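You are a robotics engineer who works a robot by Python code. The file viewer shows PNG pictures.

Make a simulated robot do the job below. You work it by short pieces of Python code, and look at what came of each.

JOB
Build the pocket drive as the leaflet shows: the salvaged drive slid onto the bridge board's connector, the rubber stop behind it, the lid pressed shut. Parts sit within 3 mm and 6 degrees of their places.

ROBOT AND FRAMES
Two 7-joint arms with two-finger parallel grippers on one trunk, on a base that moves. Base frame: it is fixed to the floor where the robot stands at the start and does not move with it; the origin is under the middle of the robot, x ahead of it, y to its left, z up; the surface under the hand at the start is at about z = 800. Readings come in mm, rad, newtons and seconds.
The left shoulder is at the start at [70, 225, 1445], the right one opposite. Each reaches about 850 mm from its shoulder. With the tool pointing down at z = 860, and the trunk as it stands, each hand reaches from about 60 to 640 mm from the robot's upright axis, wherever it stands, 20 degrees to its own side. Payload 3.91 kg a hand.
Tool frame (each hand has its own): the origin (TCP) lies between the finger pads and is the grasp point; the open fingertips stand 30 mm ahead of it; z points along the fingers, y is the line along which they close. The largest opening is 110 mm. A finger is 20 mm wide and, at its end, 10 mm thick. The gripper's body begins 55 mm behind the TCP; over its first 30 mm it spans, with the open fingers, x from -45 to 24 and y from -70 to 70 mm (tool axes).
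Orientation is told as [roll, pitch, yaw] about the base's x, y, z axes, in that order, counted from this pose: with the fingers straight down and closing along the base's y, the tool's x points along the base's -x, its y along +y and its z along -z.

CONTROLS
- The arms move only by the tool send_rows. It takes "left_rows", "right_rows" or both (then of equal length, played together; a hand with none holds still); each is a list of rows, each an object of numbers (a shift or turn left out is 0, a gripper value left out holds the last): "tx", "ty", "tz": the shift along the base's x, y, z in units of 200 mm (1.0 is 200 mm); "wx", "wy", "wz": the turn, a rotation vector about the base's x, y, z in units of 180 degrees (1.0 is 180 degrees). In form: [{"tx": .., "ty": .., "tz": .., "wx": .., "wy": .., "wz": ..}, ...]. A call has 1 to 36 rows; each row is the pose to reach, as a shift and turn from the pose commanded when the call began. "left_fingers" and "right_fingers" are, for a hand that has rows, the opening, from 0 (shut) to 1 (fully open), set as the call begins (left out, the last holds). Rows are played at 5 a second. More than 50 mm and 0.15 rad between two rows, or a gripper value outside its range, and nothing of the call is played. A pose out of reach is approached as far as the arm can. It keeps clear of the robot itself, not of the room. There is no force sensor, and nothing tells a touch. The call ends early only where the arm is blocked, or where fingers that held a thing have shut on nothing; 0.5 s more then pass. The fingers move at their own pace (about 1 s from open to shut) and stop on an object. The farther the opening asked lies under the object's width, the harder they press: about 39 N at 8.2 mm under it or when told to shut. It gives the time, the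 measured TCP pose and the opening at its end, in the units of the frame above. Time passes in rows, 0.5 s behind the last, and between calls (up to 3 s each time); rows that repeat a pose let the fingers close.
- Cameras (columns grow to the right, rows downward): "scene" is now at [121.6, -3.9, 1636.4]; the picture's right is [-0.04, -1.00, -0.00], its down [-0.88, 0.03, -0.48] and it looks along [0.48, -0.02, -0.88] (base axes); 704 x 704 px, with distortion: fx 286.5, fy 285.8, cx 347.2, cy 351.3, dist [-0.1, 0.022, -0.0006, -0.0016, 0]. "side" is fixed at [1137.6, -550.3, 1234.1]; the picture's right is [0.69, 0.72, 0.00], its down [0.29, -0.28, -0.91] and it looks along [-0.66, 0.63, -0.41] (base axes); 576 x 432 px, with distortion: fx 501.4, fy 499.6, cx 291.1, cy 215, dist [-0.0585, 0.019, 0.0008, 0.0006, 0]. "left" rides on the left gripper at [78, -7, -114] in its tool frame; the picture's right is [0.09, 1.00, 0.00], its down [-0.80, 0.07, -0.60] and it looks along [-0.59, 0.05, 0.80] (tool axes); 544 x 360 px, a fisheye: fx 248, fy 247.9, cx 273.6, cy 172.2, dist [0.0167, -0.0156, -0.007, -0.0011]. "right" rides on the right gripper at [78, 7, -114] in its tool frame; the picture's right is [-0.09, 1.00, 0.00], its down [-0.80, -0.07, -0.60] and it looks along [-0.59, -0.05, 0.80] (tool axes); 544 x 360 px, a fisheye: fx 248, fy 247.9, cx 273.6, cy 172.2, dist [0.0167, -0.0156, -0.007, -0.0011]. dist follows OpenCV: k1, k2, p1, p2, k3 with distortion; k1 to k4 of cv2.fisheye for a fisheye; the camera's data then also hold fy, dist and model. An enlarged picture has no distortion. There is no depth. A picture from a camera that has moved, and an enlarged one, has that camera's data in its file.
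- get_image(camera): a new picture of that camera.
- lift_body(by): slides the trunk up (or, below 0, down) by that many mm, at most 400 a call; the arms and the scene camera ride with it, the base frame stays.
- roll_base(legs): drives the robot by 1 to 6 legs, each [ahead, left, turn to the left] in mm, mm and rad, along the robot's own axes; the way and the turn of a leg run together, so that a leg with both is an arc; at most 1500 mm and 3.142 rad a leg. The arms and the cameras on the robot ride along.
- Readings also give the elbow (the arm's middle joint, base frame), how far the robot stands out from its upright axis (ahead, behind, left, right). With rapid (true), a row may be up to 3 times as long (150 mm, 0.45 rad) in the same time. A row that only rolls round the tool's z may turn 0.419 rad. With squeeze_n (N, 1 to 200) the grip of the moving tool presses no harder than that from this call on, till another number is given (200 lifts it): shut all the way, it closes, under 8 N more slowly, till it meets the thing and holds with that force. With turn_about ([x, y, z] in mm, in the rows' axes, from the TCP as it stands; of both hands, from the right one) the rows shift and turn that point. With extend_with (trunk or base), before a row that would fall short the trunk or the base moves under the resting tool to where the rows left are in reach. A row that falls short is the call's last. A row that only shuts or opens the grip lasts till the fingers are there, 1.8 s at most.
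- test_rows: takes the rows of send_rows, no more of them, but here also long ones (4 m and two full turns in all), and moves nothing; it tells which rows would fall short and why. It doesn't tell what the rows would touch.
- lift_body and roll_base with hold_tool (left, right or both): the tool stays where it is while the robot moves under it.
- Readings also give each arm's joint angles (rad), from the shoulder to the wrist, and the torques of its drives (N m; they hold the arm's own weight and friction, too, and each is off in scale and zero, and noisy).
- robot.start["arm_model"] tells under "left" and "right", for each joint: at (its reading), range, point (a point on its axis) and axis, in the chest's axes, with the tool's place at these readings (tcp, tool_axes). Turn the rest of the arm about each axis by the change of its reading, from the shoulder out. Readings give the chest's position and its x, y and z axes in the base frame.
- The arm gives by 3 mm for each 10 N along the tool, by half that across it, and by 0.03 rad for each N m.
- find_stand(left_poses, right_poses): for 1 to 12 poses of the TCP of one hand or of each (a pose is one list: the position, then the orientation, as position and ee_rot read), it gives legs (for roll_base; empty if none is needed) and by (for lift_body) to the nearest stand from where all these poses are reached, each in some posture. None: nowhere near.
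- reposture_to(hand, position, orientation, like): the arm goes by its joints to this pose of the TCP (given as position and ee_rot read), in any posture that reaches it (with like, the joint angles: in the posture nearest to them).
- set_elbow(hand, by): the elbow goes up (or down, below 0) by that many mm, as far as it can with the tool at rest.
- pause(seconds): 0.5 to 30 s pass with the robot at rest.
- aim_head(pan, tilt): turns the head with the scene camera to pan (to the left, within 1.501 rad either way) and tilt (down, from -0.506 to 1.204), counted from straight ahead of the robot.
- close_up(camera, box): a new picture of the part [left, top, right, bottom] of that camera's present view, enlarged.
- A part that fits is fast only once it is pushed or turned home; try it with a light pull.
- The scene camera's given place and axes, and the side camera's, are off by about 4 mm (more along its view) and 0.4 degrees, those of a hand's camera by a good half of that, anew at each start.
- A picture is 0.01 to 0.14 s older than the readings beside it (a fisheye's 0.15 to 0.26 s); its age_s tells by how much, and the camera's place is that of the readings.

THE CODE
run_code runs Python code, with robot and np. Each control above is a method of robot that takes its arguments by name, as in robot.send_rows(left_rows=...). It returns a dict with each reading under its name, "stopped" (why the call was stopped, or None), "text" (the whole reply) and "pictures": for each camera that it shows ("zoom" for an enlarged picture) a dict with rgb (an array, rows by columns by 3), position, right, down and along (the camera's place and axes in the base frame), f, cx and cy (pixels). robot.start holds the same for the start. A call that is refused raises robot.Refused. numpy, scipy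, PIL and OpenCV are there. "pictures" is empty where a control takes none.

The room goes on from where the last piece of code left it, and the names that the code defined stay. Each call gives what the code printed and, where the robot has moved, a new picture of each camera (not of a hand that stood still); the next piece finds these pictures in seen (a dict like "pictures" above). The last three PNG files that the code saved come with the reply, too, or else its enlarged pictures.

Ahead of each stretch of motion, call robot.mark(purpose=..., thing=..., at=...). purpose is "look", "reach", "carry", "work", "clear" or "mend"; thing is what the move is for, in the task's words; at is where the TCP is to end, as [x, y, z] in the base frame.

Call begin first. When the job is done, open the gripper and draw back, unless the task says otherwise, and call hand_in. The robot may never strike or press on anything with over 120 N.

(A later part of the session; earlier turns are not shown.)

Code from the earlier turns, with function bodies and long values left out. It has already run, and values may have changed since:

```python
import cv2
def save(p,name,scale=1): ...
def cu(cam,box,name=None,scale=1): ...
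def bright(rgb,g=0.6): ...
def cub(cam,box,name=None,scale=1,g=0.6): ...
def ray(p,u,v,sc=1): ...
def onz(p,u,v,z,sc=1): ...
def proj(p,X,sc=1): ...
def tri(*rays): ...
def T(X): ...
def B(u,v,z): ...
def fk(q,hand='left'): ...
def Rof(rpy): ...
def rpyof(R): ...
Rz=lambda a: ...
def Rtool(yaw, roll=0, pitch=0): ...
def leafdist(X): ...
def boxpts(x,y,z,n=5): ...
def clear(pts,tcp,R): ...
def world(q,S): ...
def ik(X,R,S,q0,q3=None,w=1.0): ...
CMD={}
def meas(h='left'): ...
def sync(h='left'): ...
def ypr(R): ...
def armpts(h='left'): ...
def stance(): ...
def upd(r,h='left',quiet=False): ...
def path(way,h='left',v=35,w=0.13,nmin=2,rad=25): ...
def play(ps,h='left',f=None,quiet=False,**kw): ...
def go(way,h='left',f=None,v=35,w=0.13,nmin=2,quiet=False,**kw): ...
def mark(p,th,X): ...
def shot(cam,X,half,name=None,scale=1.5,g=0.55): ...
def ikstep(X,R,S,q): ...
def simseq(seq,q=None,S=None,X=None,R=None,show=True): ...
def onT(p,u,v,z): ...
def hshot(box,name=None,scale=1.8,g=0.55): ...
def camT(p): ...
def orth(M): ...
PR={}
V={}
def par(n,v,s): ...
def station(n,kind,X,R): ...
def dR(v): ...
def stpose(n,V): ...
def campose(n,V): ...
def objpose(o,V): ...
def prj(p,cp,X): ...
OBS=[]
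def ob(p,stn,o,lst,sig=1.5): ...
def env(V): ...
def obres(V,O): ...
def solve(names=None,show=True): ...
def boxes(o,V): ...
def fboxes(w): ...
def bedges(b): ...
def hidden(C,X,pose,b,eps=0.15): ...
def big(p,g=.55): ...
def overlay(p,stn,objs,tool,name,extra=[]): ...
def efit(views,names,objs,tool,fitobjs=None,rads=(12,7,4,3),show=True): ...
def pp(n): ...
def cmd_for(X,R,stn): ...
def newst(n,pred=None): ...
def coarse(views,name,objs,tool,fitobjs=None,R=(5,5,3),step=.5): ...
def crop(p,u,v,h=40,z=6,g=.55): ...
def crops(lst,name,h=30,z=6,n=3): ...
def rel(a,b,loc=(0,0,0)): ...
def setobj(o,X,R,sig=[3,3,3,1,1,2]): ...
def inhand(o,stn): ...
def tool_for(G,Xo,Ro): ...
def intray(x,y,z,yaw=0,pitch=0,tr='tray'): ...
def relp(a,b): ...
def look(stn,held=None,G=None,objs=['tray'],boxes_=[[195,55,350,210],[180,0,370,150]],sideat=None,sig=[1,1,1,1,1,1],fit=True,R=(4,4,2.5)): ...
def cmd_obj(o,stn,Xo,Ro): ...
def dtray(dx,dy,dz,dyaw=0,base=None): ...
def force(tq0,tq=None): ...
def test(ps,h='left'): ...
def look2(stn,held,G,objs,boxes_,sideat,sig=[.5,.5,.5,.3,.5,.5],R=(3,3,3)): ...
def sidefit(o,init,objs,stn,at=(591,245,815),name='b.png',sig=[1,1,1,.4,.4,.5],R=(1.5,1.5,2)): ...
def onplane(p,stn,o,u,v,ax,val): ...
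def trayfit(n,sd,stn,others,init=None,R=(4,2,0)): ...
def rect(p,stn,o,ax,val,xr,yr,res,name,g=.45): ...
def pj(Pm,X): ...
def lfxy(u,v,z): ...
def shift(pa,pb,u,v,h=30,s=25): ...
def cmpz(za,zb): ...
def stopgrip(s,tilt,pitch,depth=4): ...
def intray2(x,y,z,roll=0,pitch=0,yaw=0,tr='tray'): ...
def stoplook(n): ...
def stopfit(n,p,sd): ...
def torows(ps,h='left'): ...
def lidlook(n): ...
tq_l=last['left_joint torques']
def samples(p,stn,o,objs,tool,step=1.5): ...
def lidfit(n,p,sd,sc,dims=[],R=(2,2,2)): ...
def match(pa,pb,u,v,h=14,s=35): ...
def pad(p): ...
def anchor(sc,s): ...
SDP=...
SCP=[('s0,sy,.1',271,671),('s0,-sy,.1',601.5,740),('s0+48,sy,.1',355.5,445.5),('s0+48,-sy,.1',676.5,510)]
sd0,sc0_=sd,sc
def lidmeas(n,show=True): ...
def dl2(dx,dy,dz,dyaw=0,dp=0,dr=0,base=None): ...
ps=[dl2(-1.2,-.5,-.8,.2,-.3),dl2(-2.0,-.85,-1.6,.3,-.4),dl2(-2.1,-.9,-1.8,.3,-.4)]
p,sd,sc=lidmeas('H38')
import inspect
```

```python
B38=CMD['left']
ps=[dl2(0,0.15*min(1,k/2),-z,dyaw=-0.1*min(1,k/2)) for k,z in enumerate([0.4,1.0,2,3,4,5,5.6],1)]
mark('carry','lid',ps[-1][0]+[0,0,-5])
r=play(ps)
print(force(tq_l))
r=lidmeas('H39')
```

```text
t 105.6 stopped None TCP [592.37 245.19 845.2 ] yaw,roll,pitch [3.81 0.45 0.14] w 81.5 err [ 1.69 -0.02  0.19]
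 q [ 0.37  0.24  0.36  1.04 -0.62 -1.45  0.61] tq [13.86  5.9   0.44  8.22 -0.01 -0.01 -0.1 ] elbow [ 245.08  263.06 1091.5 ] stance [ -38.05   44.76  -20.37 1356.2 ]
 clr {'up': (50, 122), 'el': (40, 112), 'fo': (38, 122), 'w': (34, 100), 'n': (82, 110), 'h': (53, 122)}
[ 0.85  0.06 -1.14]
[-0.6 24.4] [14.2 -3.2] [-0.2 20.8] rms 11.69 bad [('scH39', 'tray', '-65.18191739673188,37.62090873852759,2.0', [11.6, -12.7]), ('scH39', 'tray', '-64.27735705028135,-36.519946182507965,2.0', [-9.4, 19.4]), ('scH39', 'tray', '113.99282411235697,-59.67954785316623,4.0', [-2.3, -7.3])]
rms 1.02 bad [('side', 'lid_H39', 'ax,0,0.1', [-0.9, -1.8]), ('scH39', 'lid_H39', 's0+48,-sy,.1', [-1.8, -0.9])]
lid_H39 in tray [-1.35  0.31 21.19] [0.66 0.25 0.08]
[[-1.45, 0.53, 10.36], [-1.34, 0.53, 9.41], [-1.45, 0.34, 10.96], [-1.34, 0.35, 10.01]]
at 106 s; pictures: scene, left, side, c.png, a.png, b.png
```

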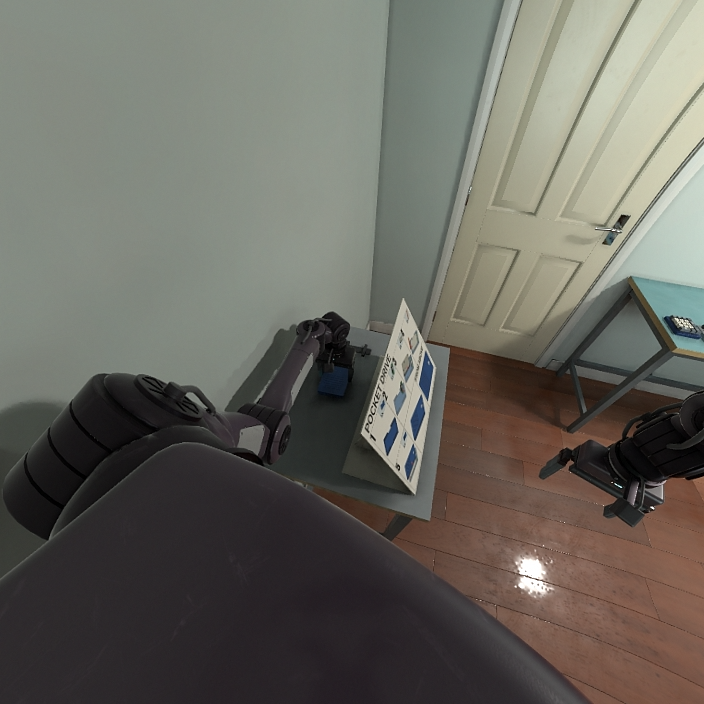

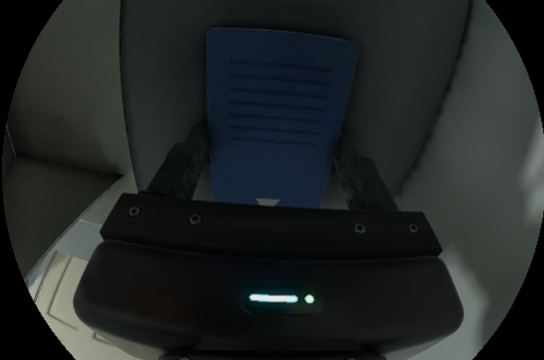

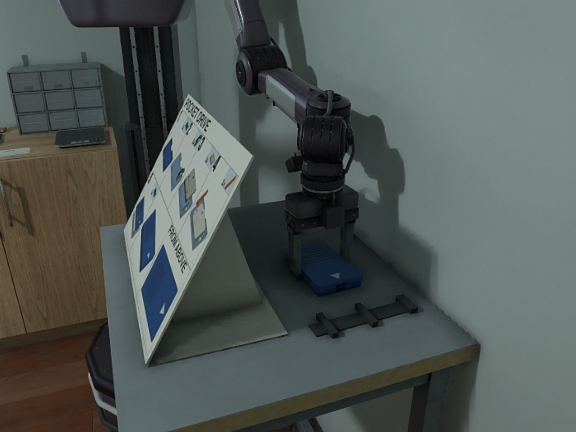

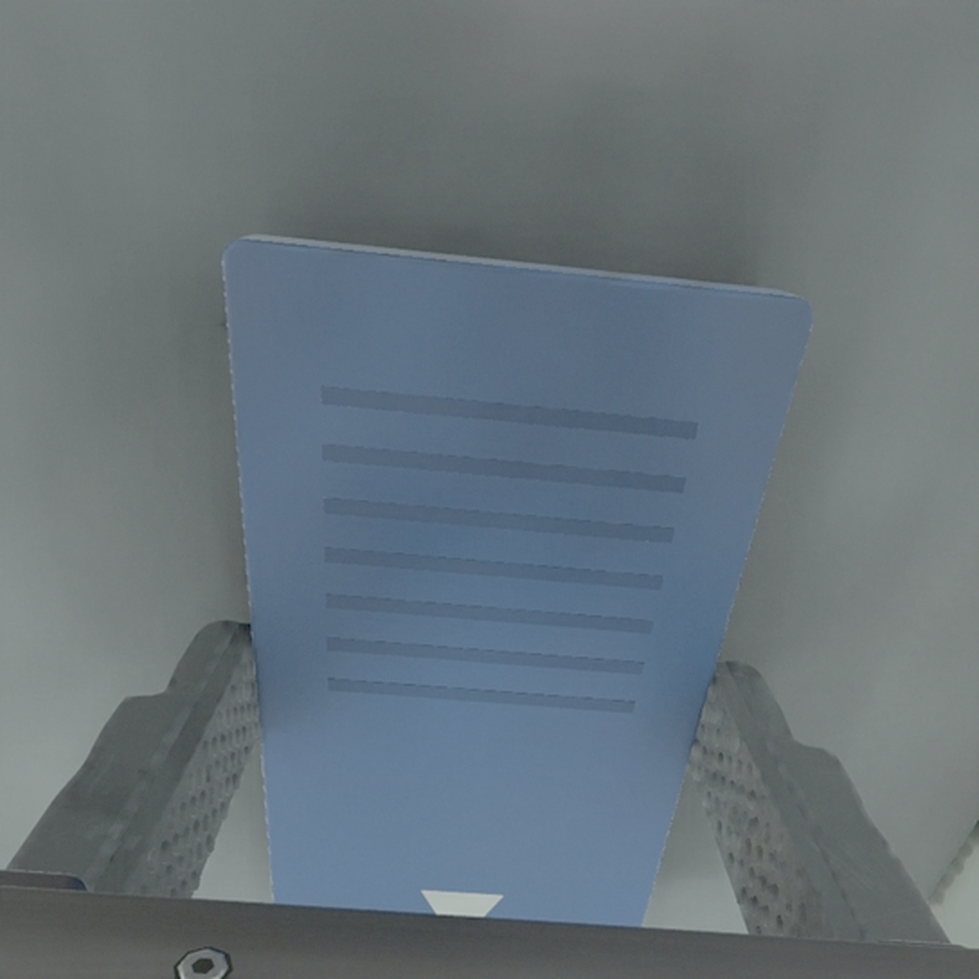

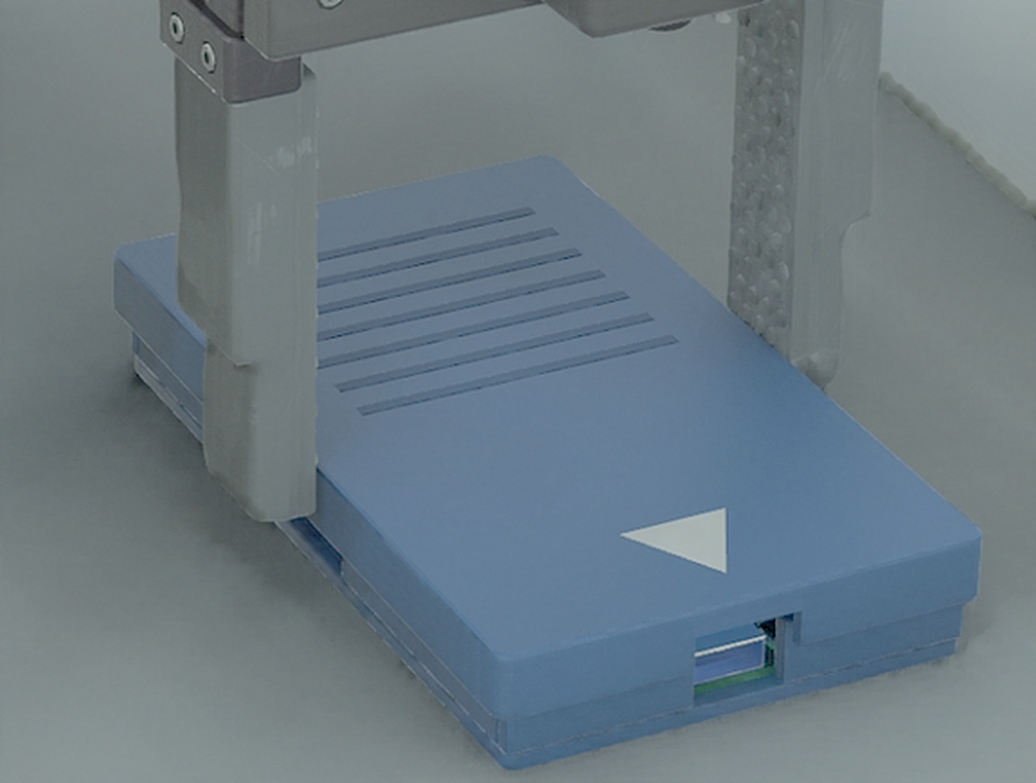

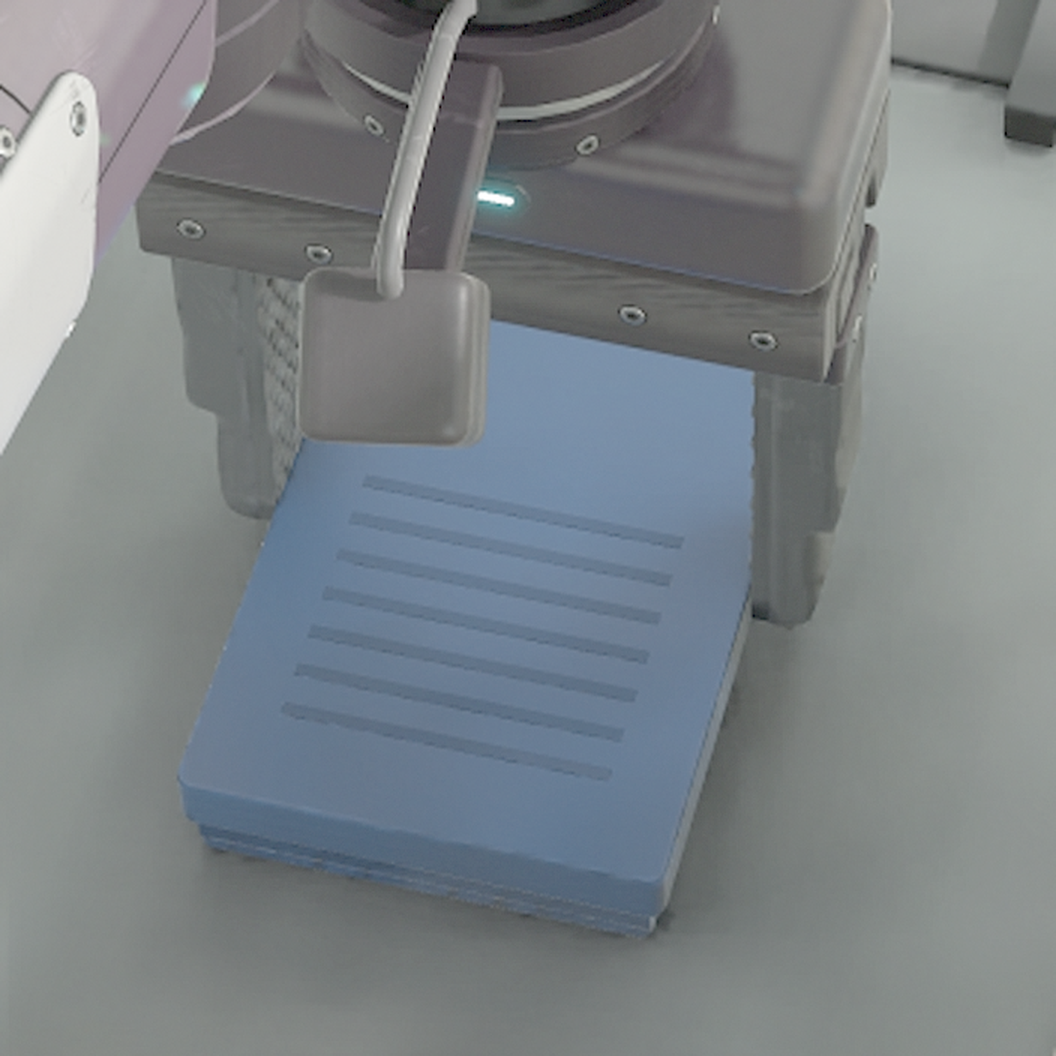

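```python
B39=CMD['left']
ps=[dl2(0,0,-z) for z in [1,2.5,4,5.5,7,8.2,9.2,10,10]]
mark('work','lid',dl2(0,0,-5)[0])
r=play(ps,f=0,squeeze_n=39)
print(force(tq_l))
r=lidmeas('H40')
```

```text
t 107.5 stopped None TCP [593.67 245.19 840.  ] yaw,roll,pitch [ 3.81  0.29 -0.1 ] w 81.2 err [ 2.99 -0.01  4.99]
 q [ 0.38  0.25  0.35  1.01 -0.6  -1.42  0.61] tq [ 9.14  3.58  0.26  4.56  0.09  0.39 -0.08] elbow [ 246.69  262.33 1096.2 ] stance [ -40.91   42.8   -20.37 1355.3 ]
 clr {'up': (50, 123), 'el': (40, 113), 'fo': (39, 123), 'w': (35, 100), 'n': (83, 110), 'h': (52, 125)}
[  2.81  -0.32 -13.65]
[-8.6 18.6] [13.6  6.6] [ 0.6 20.4] rms 9.48 bad [('scH40', 'tray', '-65.18191739673188,37.62090873852759,2.0', [13.6, -4.4]), ('scH40', 'tray', '-64.27735705028135,-36.519946182507965,2.0', [-13.5, 10.4]), ('scH40', 'tray', '113.99282411235697,-59.67954785316623,4.0', [-0.1, -6.5])]
rms 1.47 bad [('side', 'lid_H40', 's0,sy,.1', [-2.2, 0.9]), ('scH40', 'lid_H40', 's0,sy,.1', [-2.7, 0.2]), ('scH40', 'lid_H40', 's0+48,sy,.1', [-2.9, -1.7])]
lid_H40 in tray [-0.2   0.26 16.9 ] [ 0.36 -0.05  0.22]
[[-0.35, 0.59, 6.21], [-0.04, 0.59, 5.69], [-0.34, 0.07, 6.1], [-0.04, 0.07, 5.58]]
at 108 s; pictures: scene, left, side, c.png, a.png, b.png
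```

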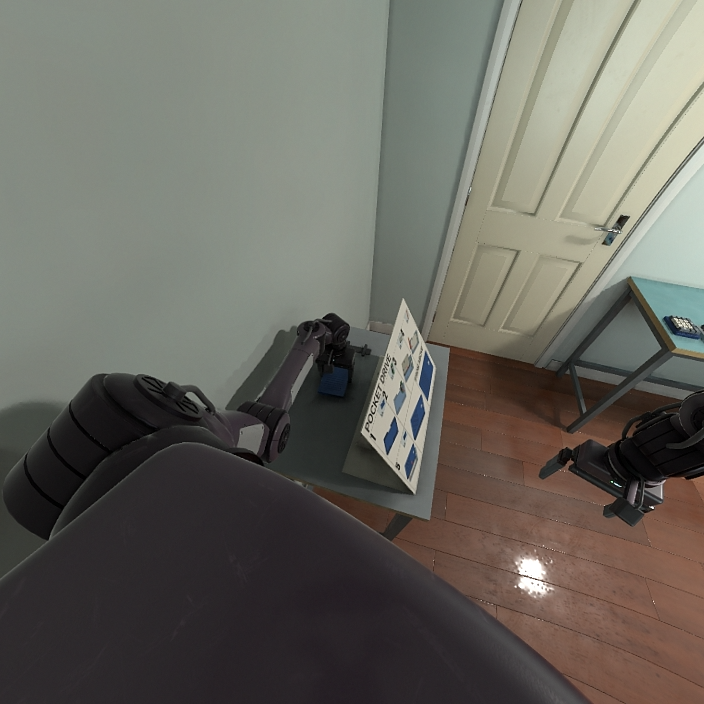

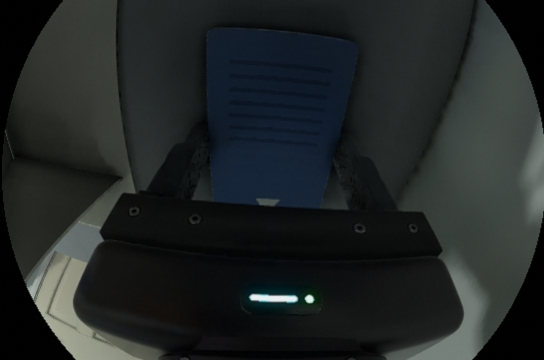

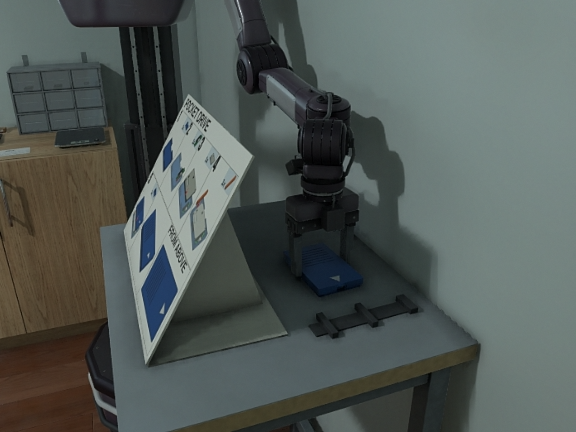

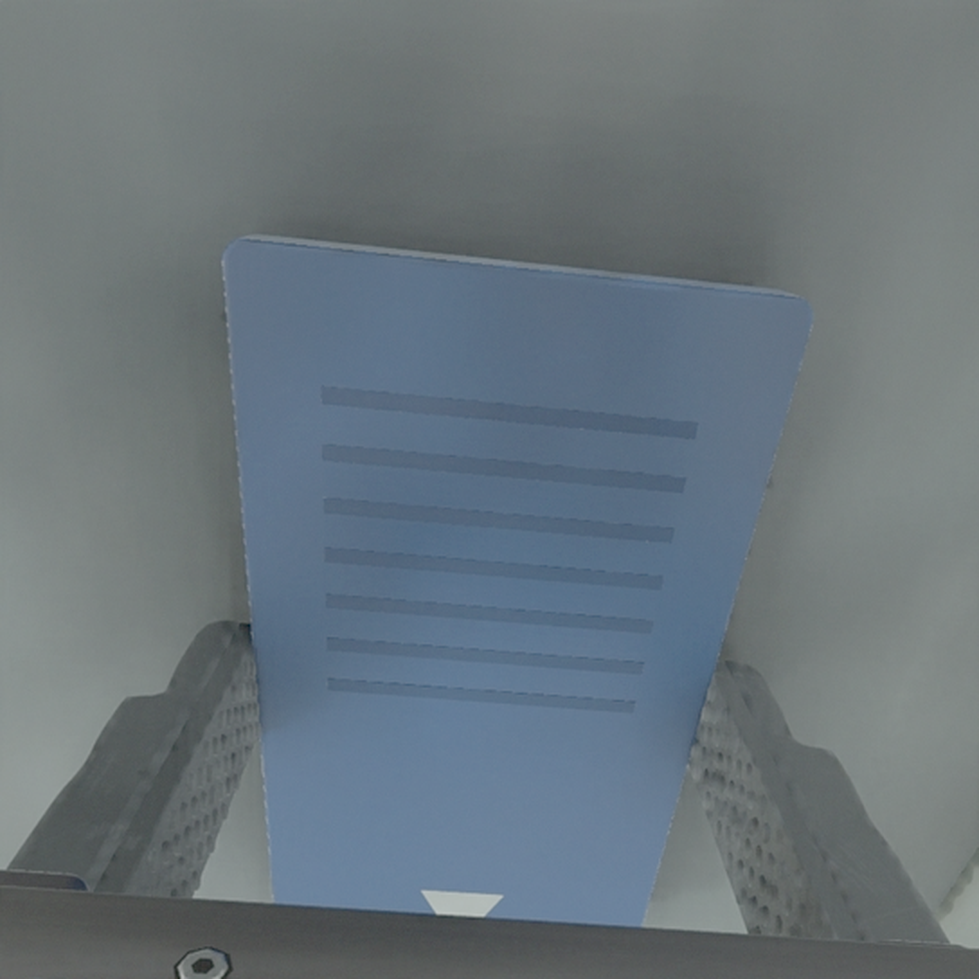

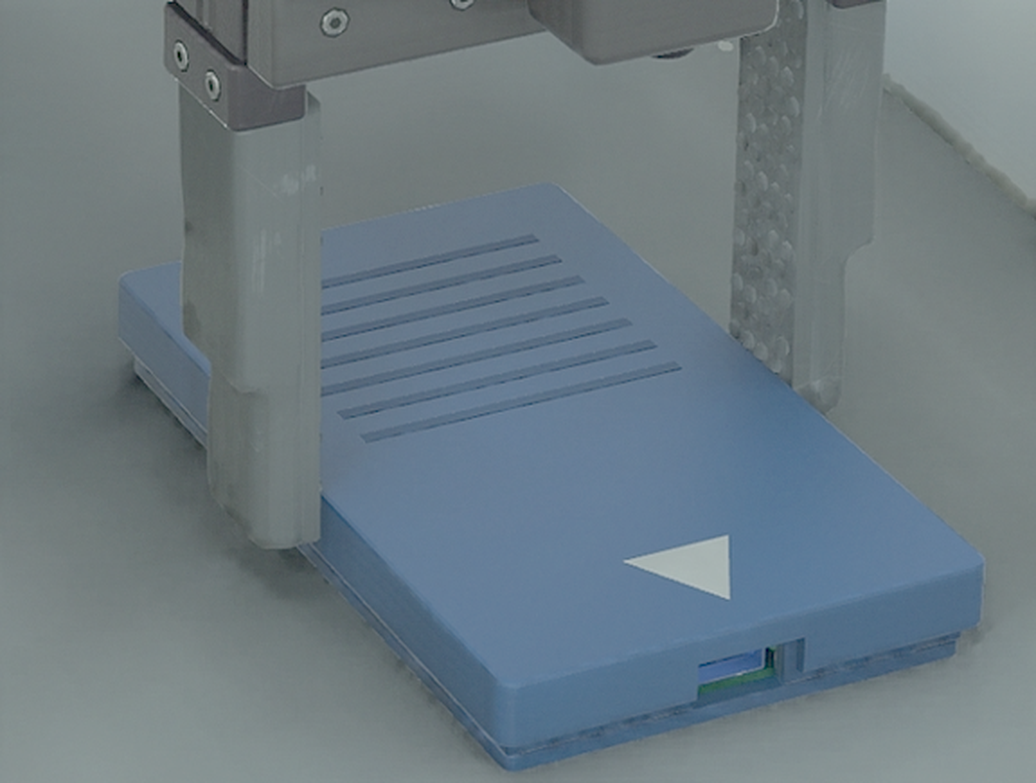

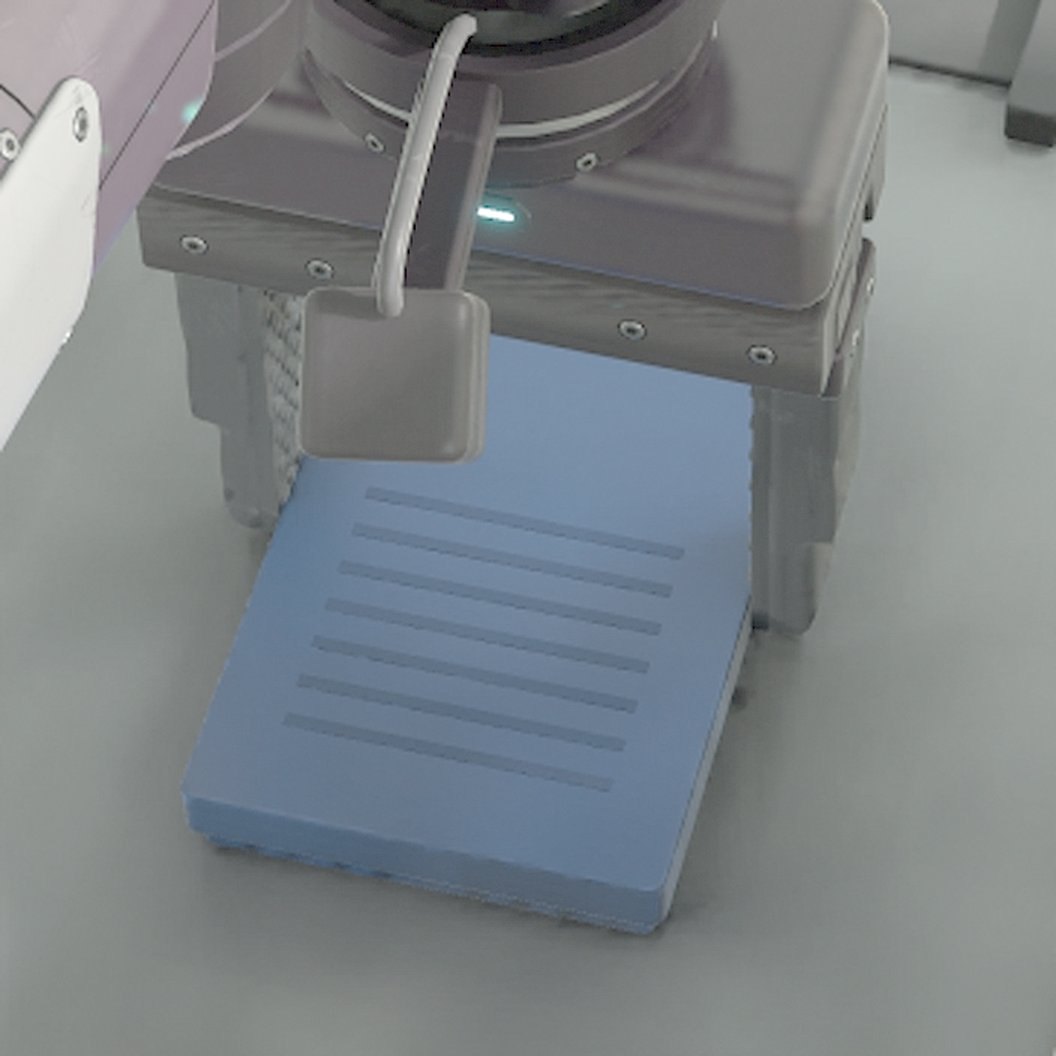

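```python
P40=r
ps=[dl2(0,0,-z,base=B39) for z in [11,12.5,14,15.5,16.5,17,17]]
mark('work','lid',dl2(0,0,-5.5,base=B39)[0])
r=play(ps)
print(force(tq_l))
P41=lidmeas('H41')
for nm,(u,v) in dict(arrow=(700,565),cnear=(510,688),cfar=(545,190),cleft=(128,280),cright=(975,560),tray=(510,765),usb=(735,680)).items():
    print(nm,shift(P40[1],P41[1],u,v,14,14))
print('hand',shift(P40[0],P41[0],330,395,20,20),shift(P40[0],P41[0],630,705,20,20),shift(P40[0],P41[0],460,895,20,20))
```

```text
t 109.0 stopped None TCP [593.94 244.55 837.  ] yaw,roll,pitch [ 3.81  0.29 -0.1 ] w 81.2 err [ 3.26 -0.66  8.99]
 q [ 0.39  0.25  0.34  0.99 -0.59 -1.41  0.6 ] tq [ 5.27  3.05  0.09  2.15  0.28  1.05 -0.09] elbow [ 246.09  264.03 1095.6 ] stance [ -44.24   41.94  -20.37 1356.1 ]
 clr {'up': (50, 123), 'el': (40, 113), 'fo': (40, 122), 'w': (36, 100), 'n': (83, 110), 'h': (53, 126)}
[  6.58   0.57 -24.4 ]
[-6.6 17.6] [14.4  5.6] [-0.4 19.6] rms 8.96 bad [('scH41', 'tray', '-65.18191739673188,37.62090873852759,2.0', [13.0, -4.0]), ('scH41', 'tray', '-64.27735705028135,-36.519946182507965,2.0', [-13.2, 9.5]), ('scH41', 'tray', '113.99282411235697,-59.67954785316623,4.0', [0.3, -5.8])]
rms 0.83 bad []
lid_H41 in tray [ 0.17  0.11 15.95] [0.28 0.08 0.12]
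[[0.06, 0.31, 5.06], [0.24, 0.31, 4.66], [0.06, 0.01, 5.25], [0.24, 0.02, 4.84]]
arrow [-5.   7.8]
cnear [-1.4  7.6]
cfar [0.4 6.8]
cleft [-0.8  7.4]
cright [-0.4  7.4]
tray [0.6 1.4]
usb [3.4 1.4]
hand [-0.2  0. ] [-0.2  0. ] [-3.6 -0.2]
at 109 s; pictures: scene, side, c.png, a.png, b.png
```

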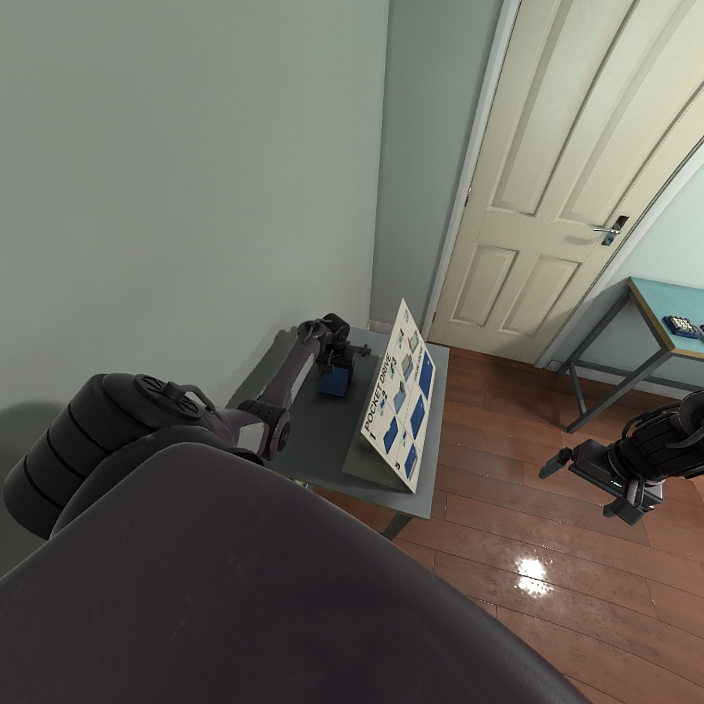

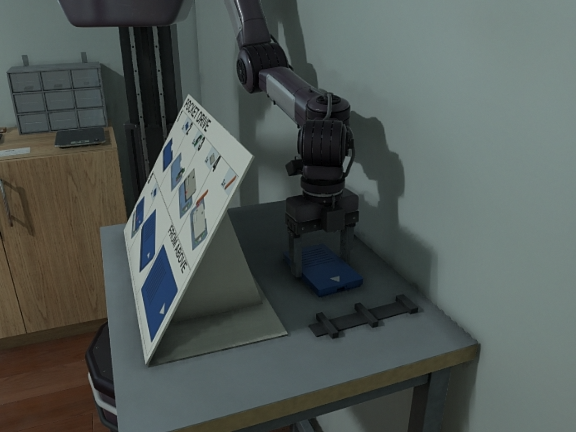

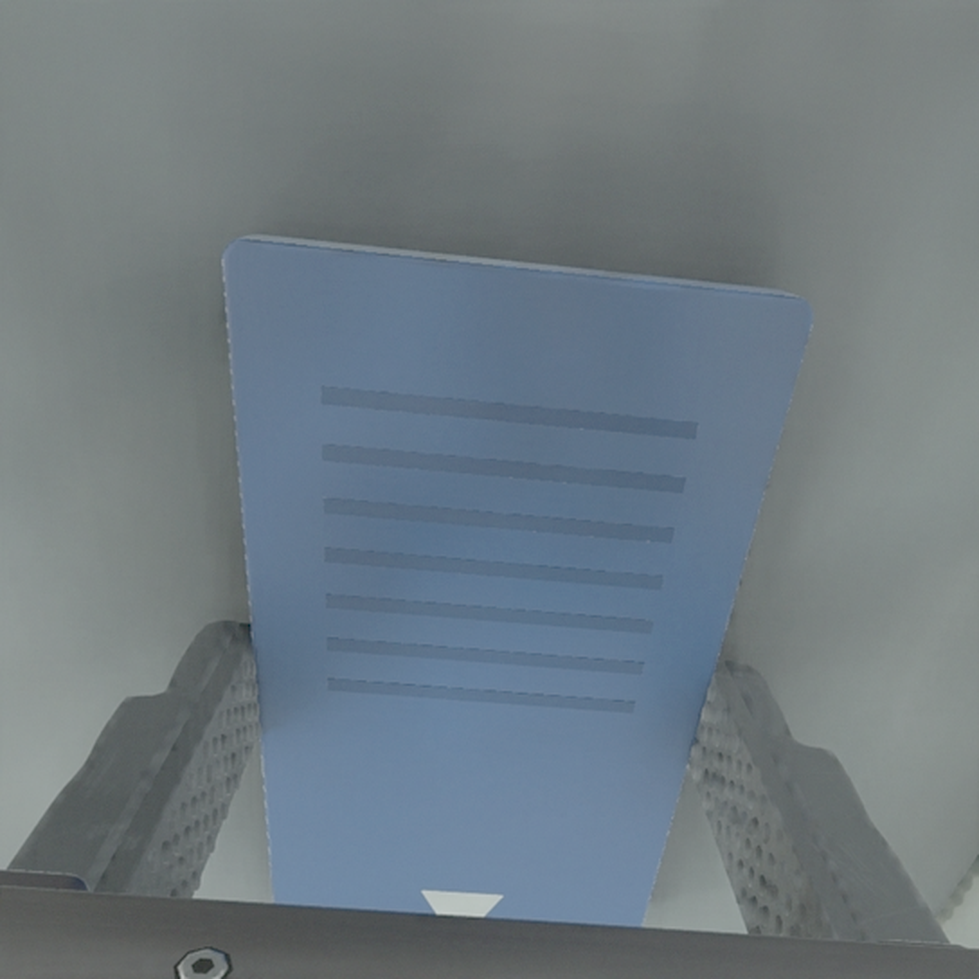

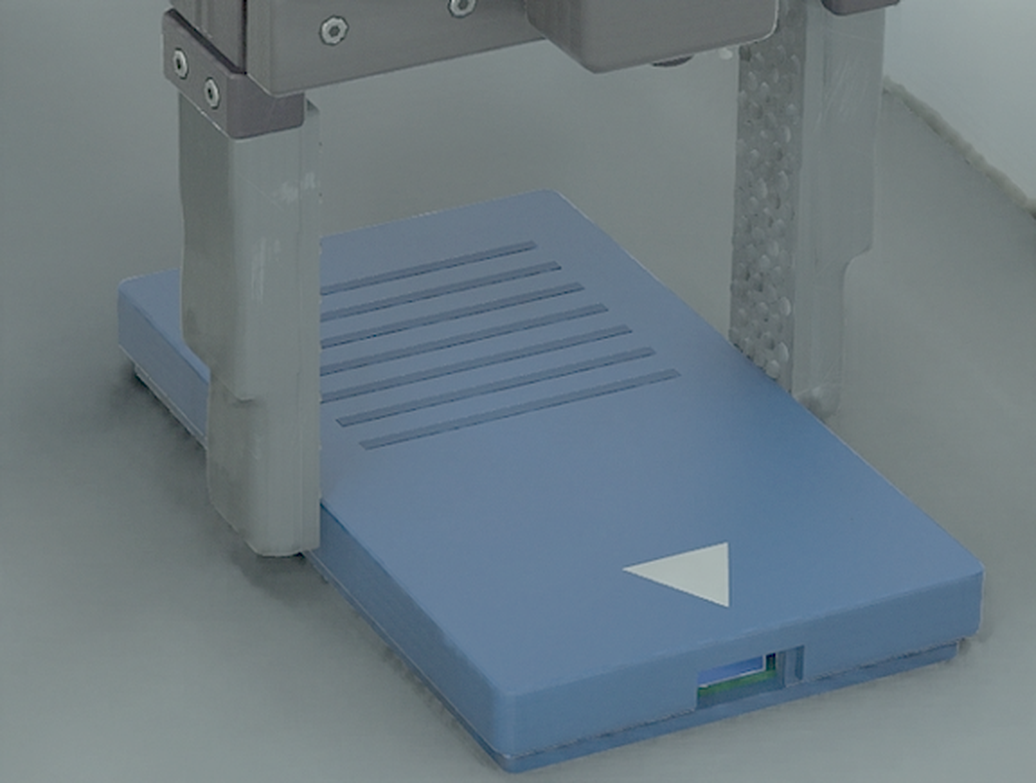

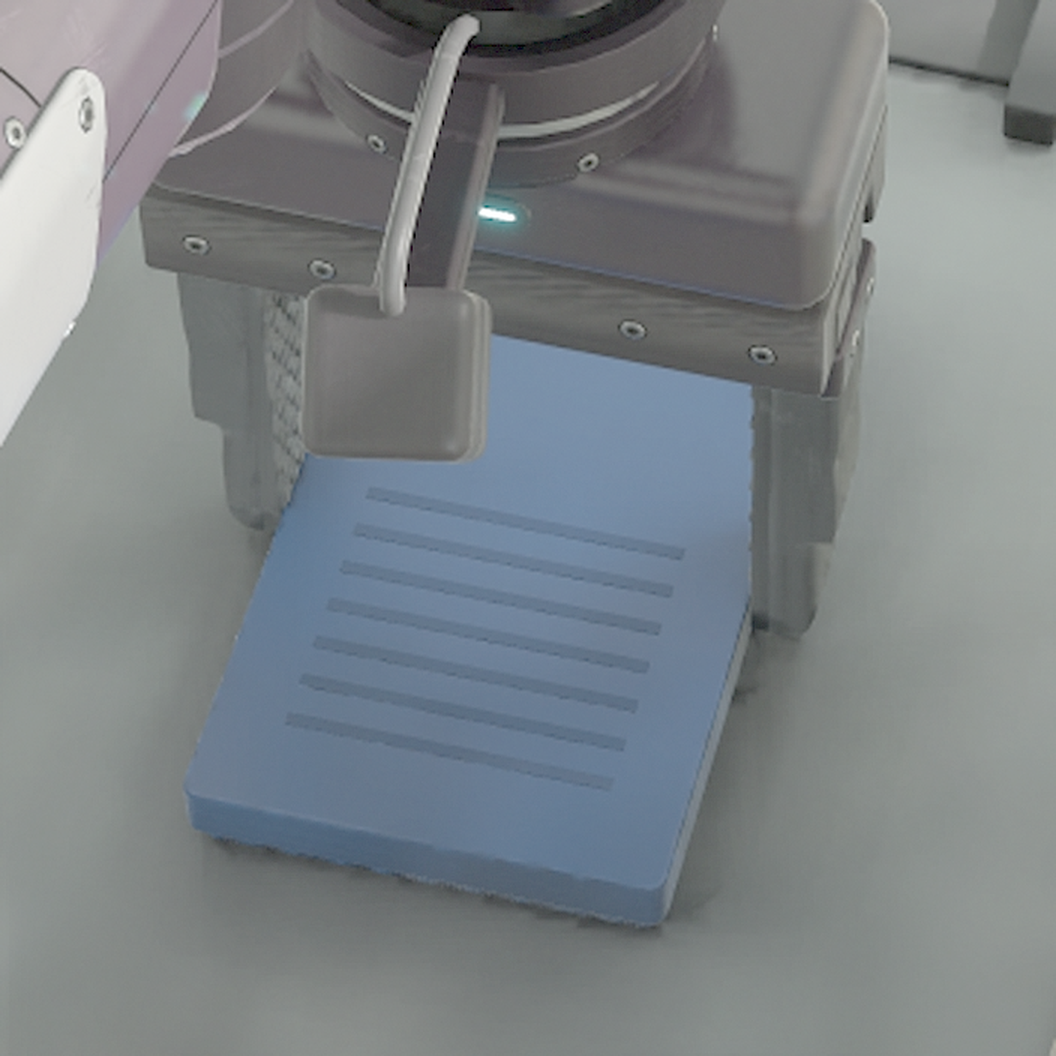

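```python
ps=[dl2(0,0,-z,base=B39) for z in [15.5,12.5,9,6,4,2.5,2]]
mark('work','lid',ps[-1][0])
r=play(ps)
print(force(tq_l))
P42=lidmeas('H42')
for nm,(u,v) in dict(arrow=(725,560),cnear=(510,695),cfar=(545,197),cleft=(128,287),cright=(975,567),tray=(510,745),trayr=(950,650),trayl=(138,372),usb=(765,670)).items():
    try: print(nm,shift(P41[1],P42[1],u,v,14,22))
    except Exception as e: print(nm,e)
```

```text
t 110.8 stopped None TCP [591.78 245.81 840.5 ] yaw,roll,pitch [3.75 0.17 0.01] w 81.2 err [ 1.1   0.61 -2.51]
 q [ 0.37  0.24  0.36  1.04 -0.61 -1.44  0.61] tq [13.32  5.65  1.05  9.21 -0.07 -0.07 -0.06] elbow [ 243.26  261.97 1091.9 ] stance [ -38.53   44.88  -20.37 1356.  ]
 clr {'up': (49, 124), 'el': (39, 114), 'fo': (36, 124), 'w': (32, 102), 'n': (80, 112), 'h': (52, 126)}
[ 0.07 -0.15  1.11]
[-18.6  11.4] [8.4 9.2] [-0.2 20.6] rms 10.24 bad [('scH42', 'tray', '-65.18191739673188,37.62090873852759,2.0', [15.9, 0.6]), ('scH42', 'tray', '-64.27735705028135,-36.519946182507965,2.0', [-16.5, 6.7]), ('scH42', 'tray', '113.99282411235697,-59.67954785316623,4.0', [0.7, -7.8])]
rms 3.39 bad [('side', 'lid_H42', 'bx,by,0.1', [-2.2, 0.9]), ('side', 'lid_H42', 's0,sy,.1', [-7.3, 2.9]), ('side', 'lid_H42', 's0+48,sy,.1', [-5.1, 1.2]), ('side', 'lid_H42', 's0+48,-sy,.1', [-0.9, 3.1]), ('scH42', 'lid_H42', 's0,sy,.1', [-6.1, -1.7]), ('scH42', 'lid_H42', 's0,-sy,.1', [-1.2, -1.8]), ('scH42', 'lid_H42', 's0+48,sy,.1', [-5.4, -4.3]), ('scH42', 'lid_H42', 's0+48,-sy,.1', [-2.9, -4.1])]
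lid_H42 in tray [-1.34  0.47 17.84] [0.15 0.07 0.54]
[[-1.74, 1.15, 6.87], [-0.97, 1.15, 6.65], [-1.73, -0.15, 7.03], [-0.97, -0.14, 6.81]]
arrow [  0.4 -16.8]
cnear [  0.4 -17.6]
cfar [  1.6 -16. ]
cleft [  1.  -19.2]
cright [ -0.2 -15.6]
tray [ -1.4 -18.6]
trayr [-16.4  -0.4]
trayl [ 8.6 -8.6]
usb [  0.  -16.8]
at 111 s; pictures: scene, side, c.png, a.png, b.png
```

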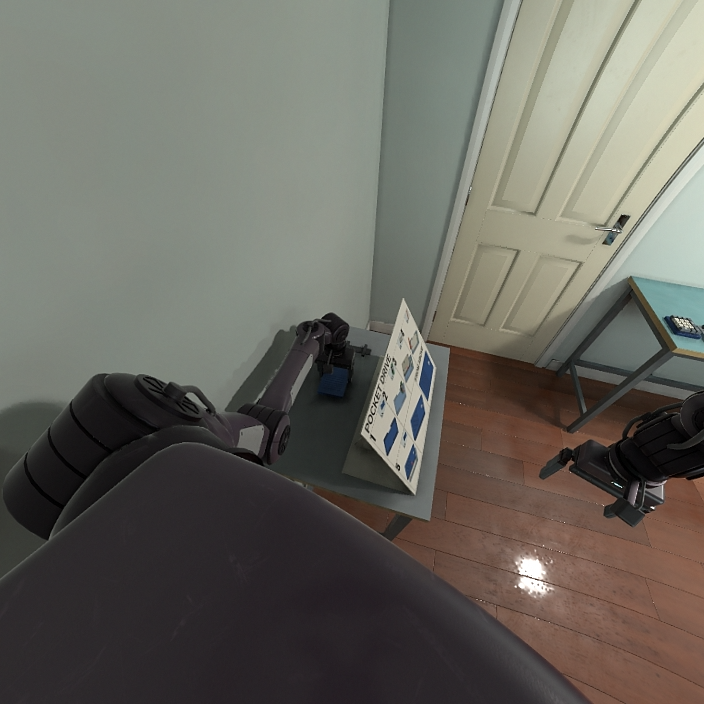

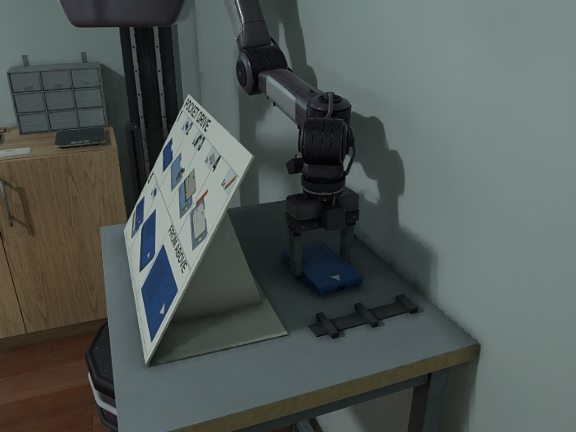

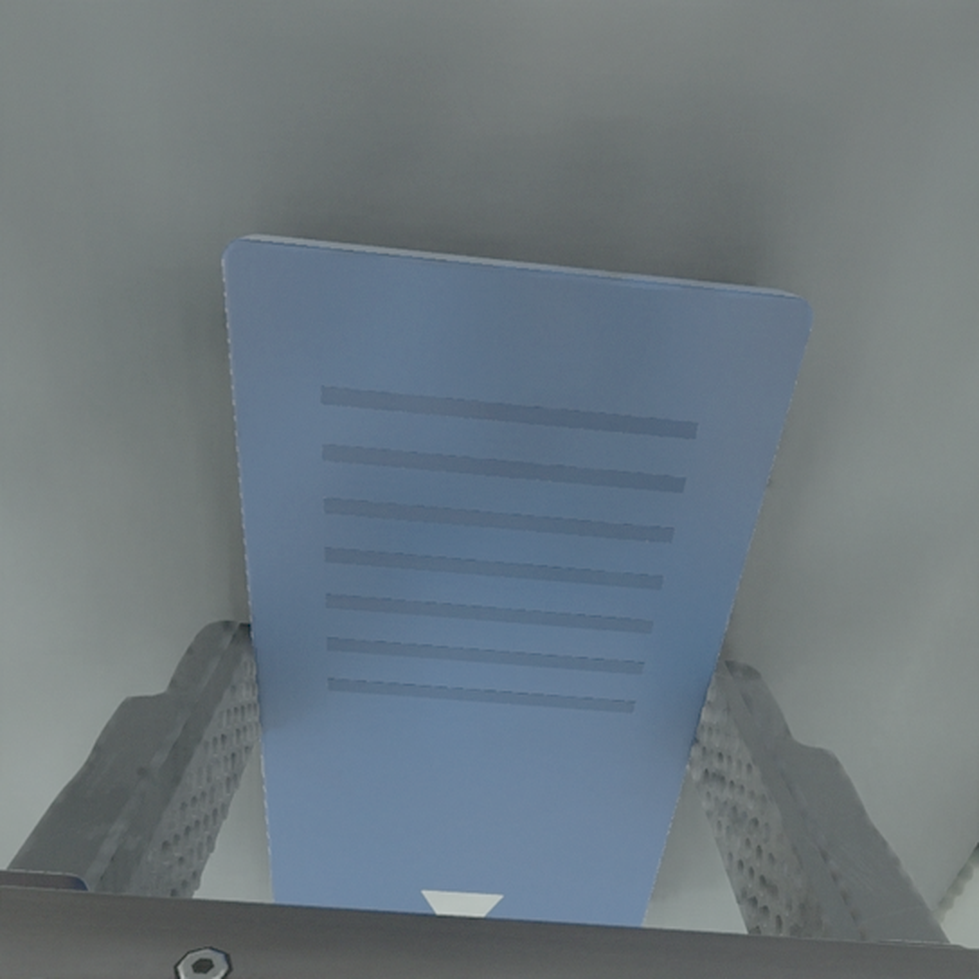

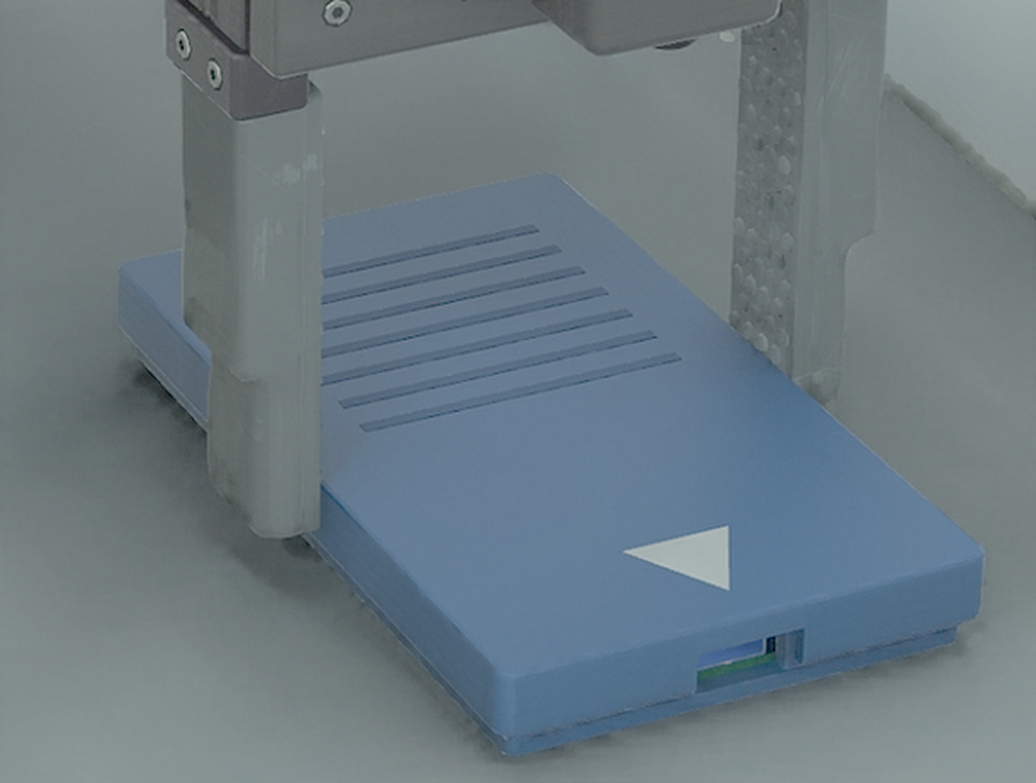

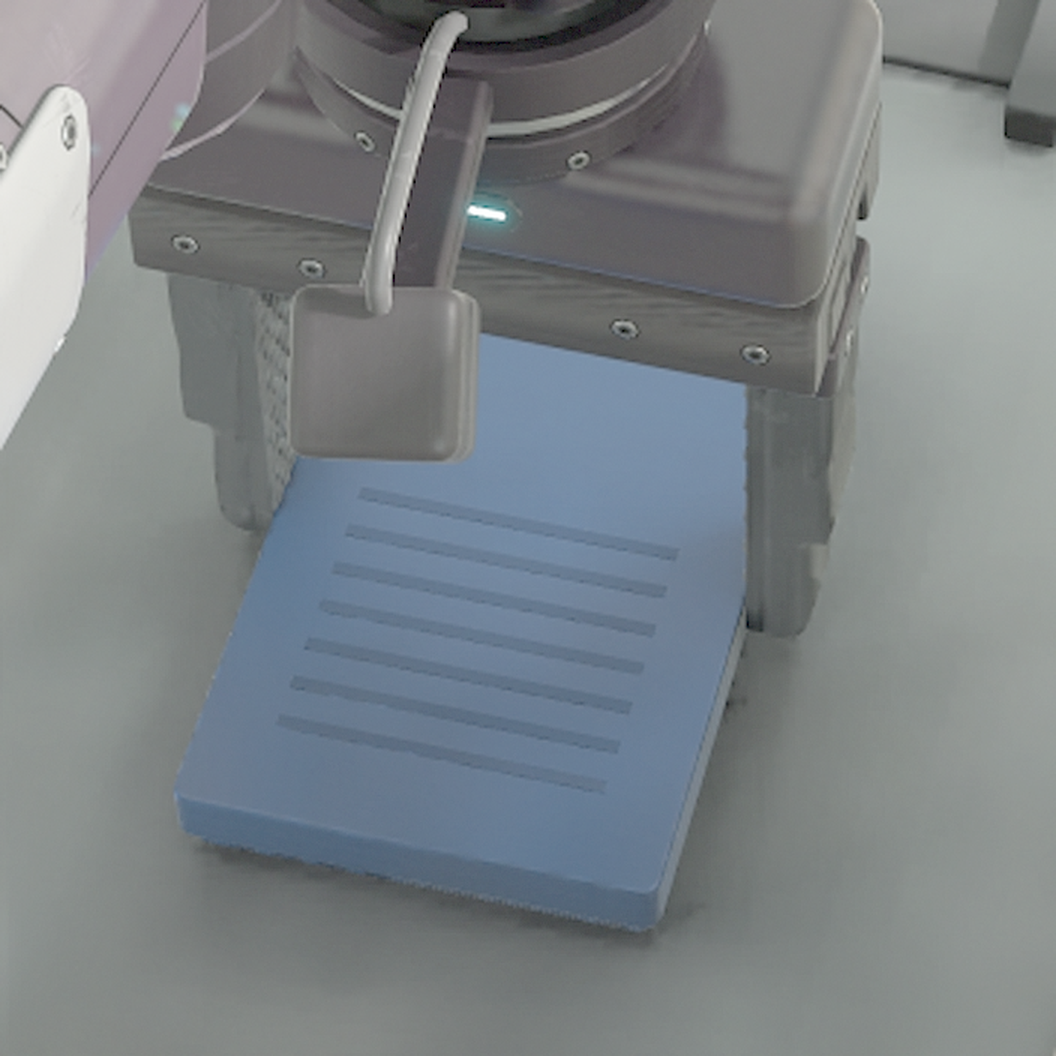

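```python
ps=[dl2(0,0,-z,base=B39) for z in [2.7,4,5.3,6.2]]
mark('carry','pocket drive',ps[-1][0])
r=play(ps)
print(force(tq_l))
X0,R0=CMD['left']
ps=path([(X0+[0,0,35],R0,20),(X0+[-10,0,110],R0)])
test(ps)
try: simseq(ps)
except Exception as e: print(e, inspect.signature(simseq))
```

```text
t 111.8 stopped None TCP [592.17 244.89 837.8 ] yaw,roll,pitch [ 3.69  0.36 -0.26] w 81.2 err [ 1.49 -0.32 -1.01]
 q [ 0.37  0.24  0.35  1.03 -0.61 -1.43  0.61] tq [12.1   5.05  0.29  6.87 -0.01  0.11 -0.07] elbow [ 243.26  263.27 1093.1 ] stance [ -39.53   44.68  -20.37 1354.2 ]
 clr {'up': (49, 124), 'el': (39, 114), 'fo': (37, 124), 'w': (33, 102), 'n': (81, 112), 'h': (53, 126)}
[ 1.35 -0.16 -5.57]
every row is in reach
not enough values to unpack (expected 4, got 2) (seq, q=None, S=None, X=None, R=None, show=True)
at 112 s; pictures: scene, side
```

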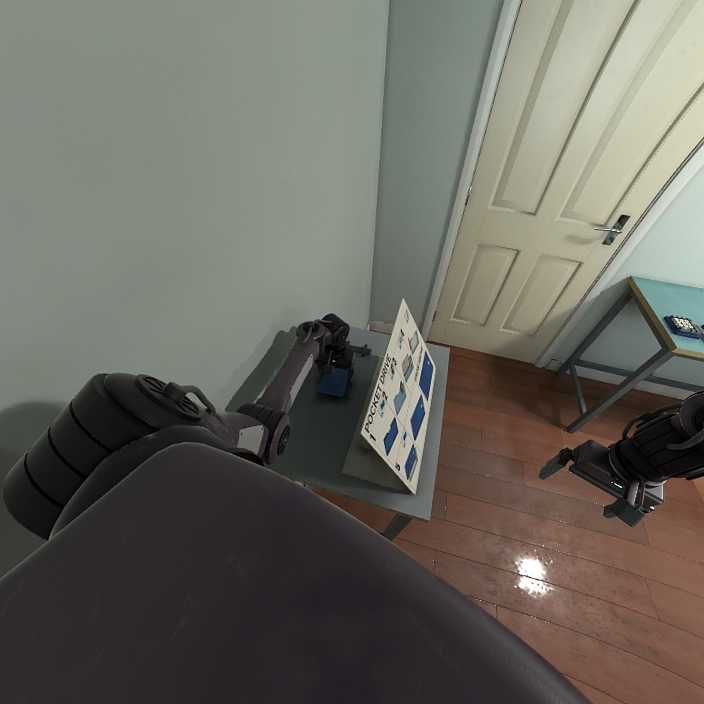

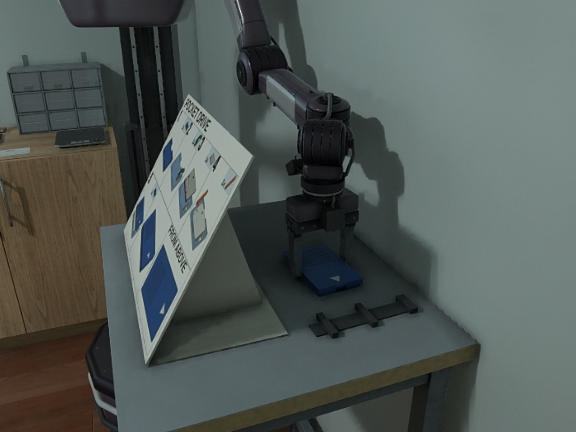

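```python
simseq([('up',X0+[0,0,100],None,None)])
ps=[(X0,R0)]*3+path([(X0+[0,0,25],R0,15),(X0+[0,0,100],R0)])
test(ps);print(len(ps))
```

```text
up 0.0 [ 0.42  0.11  0.54  1.3  -0.71 -1.77  0.58] [ 247.  226. 1091.] wall (35, 'w') leaf (78, 'h')
every row is in reach
9
at 112 s; pictures: scene, side
```

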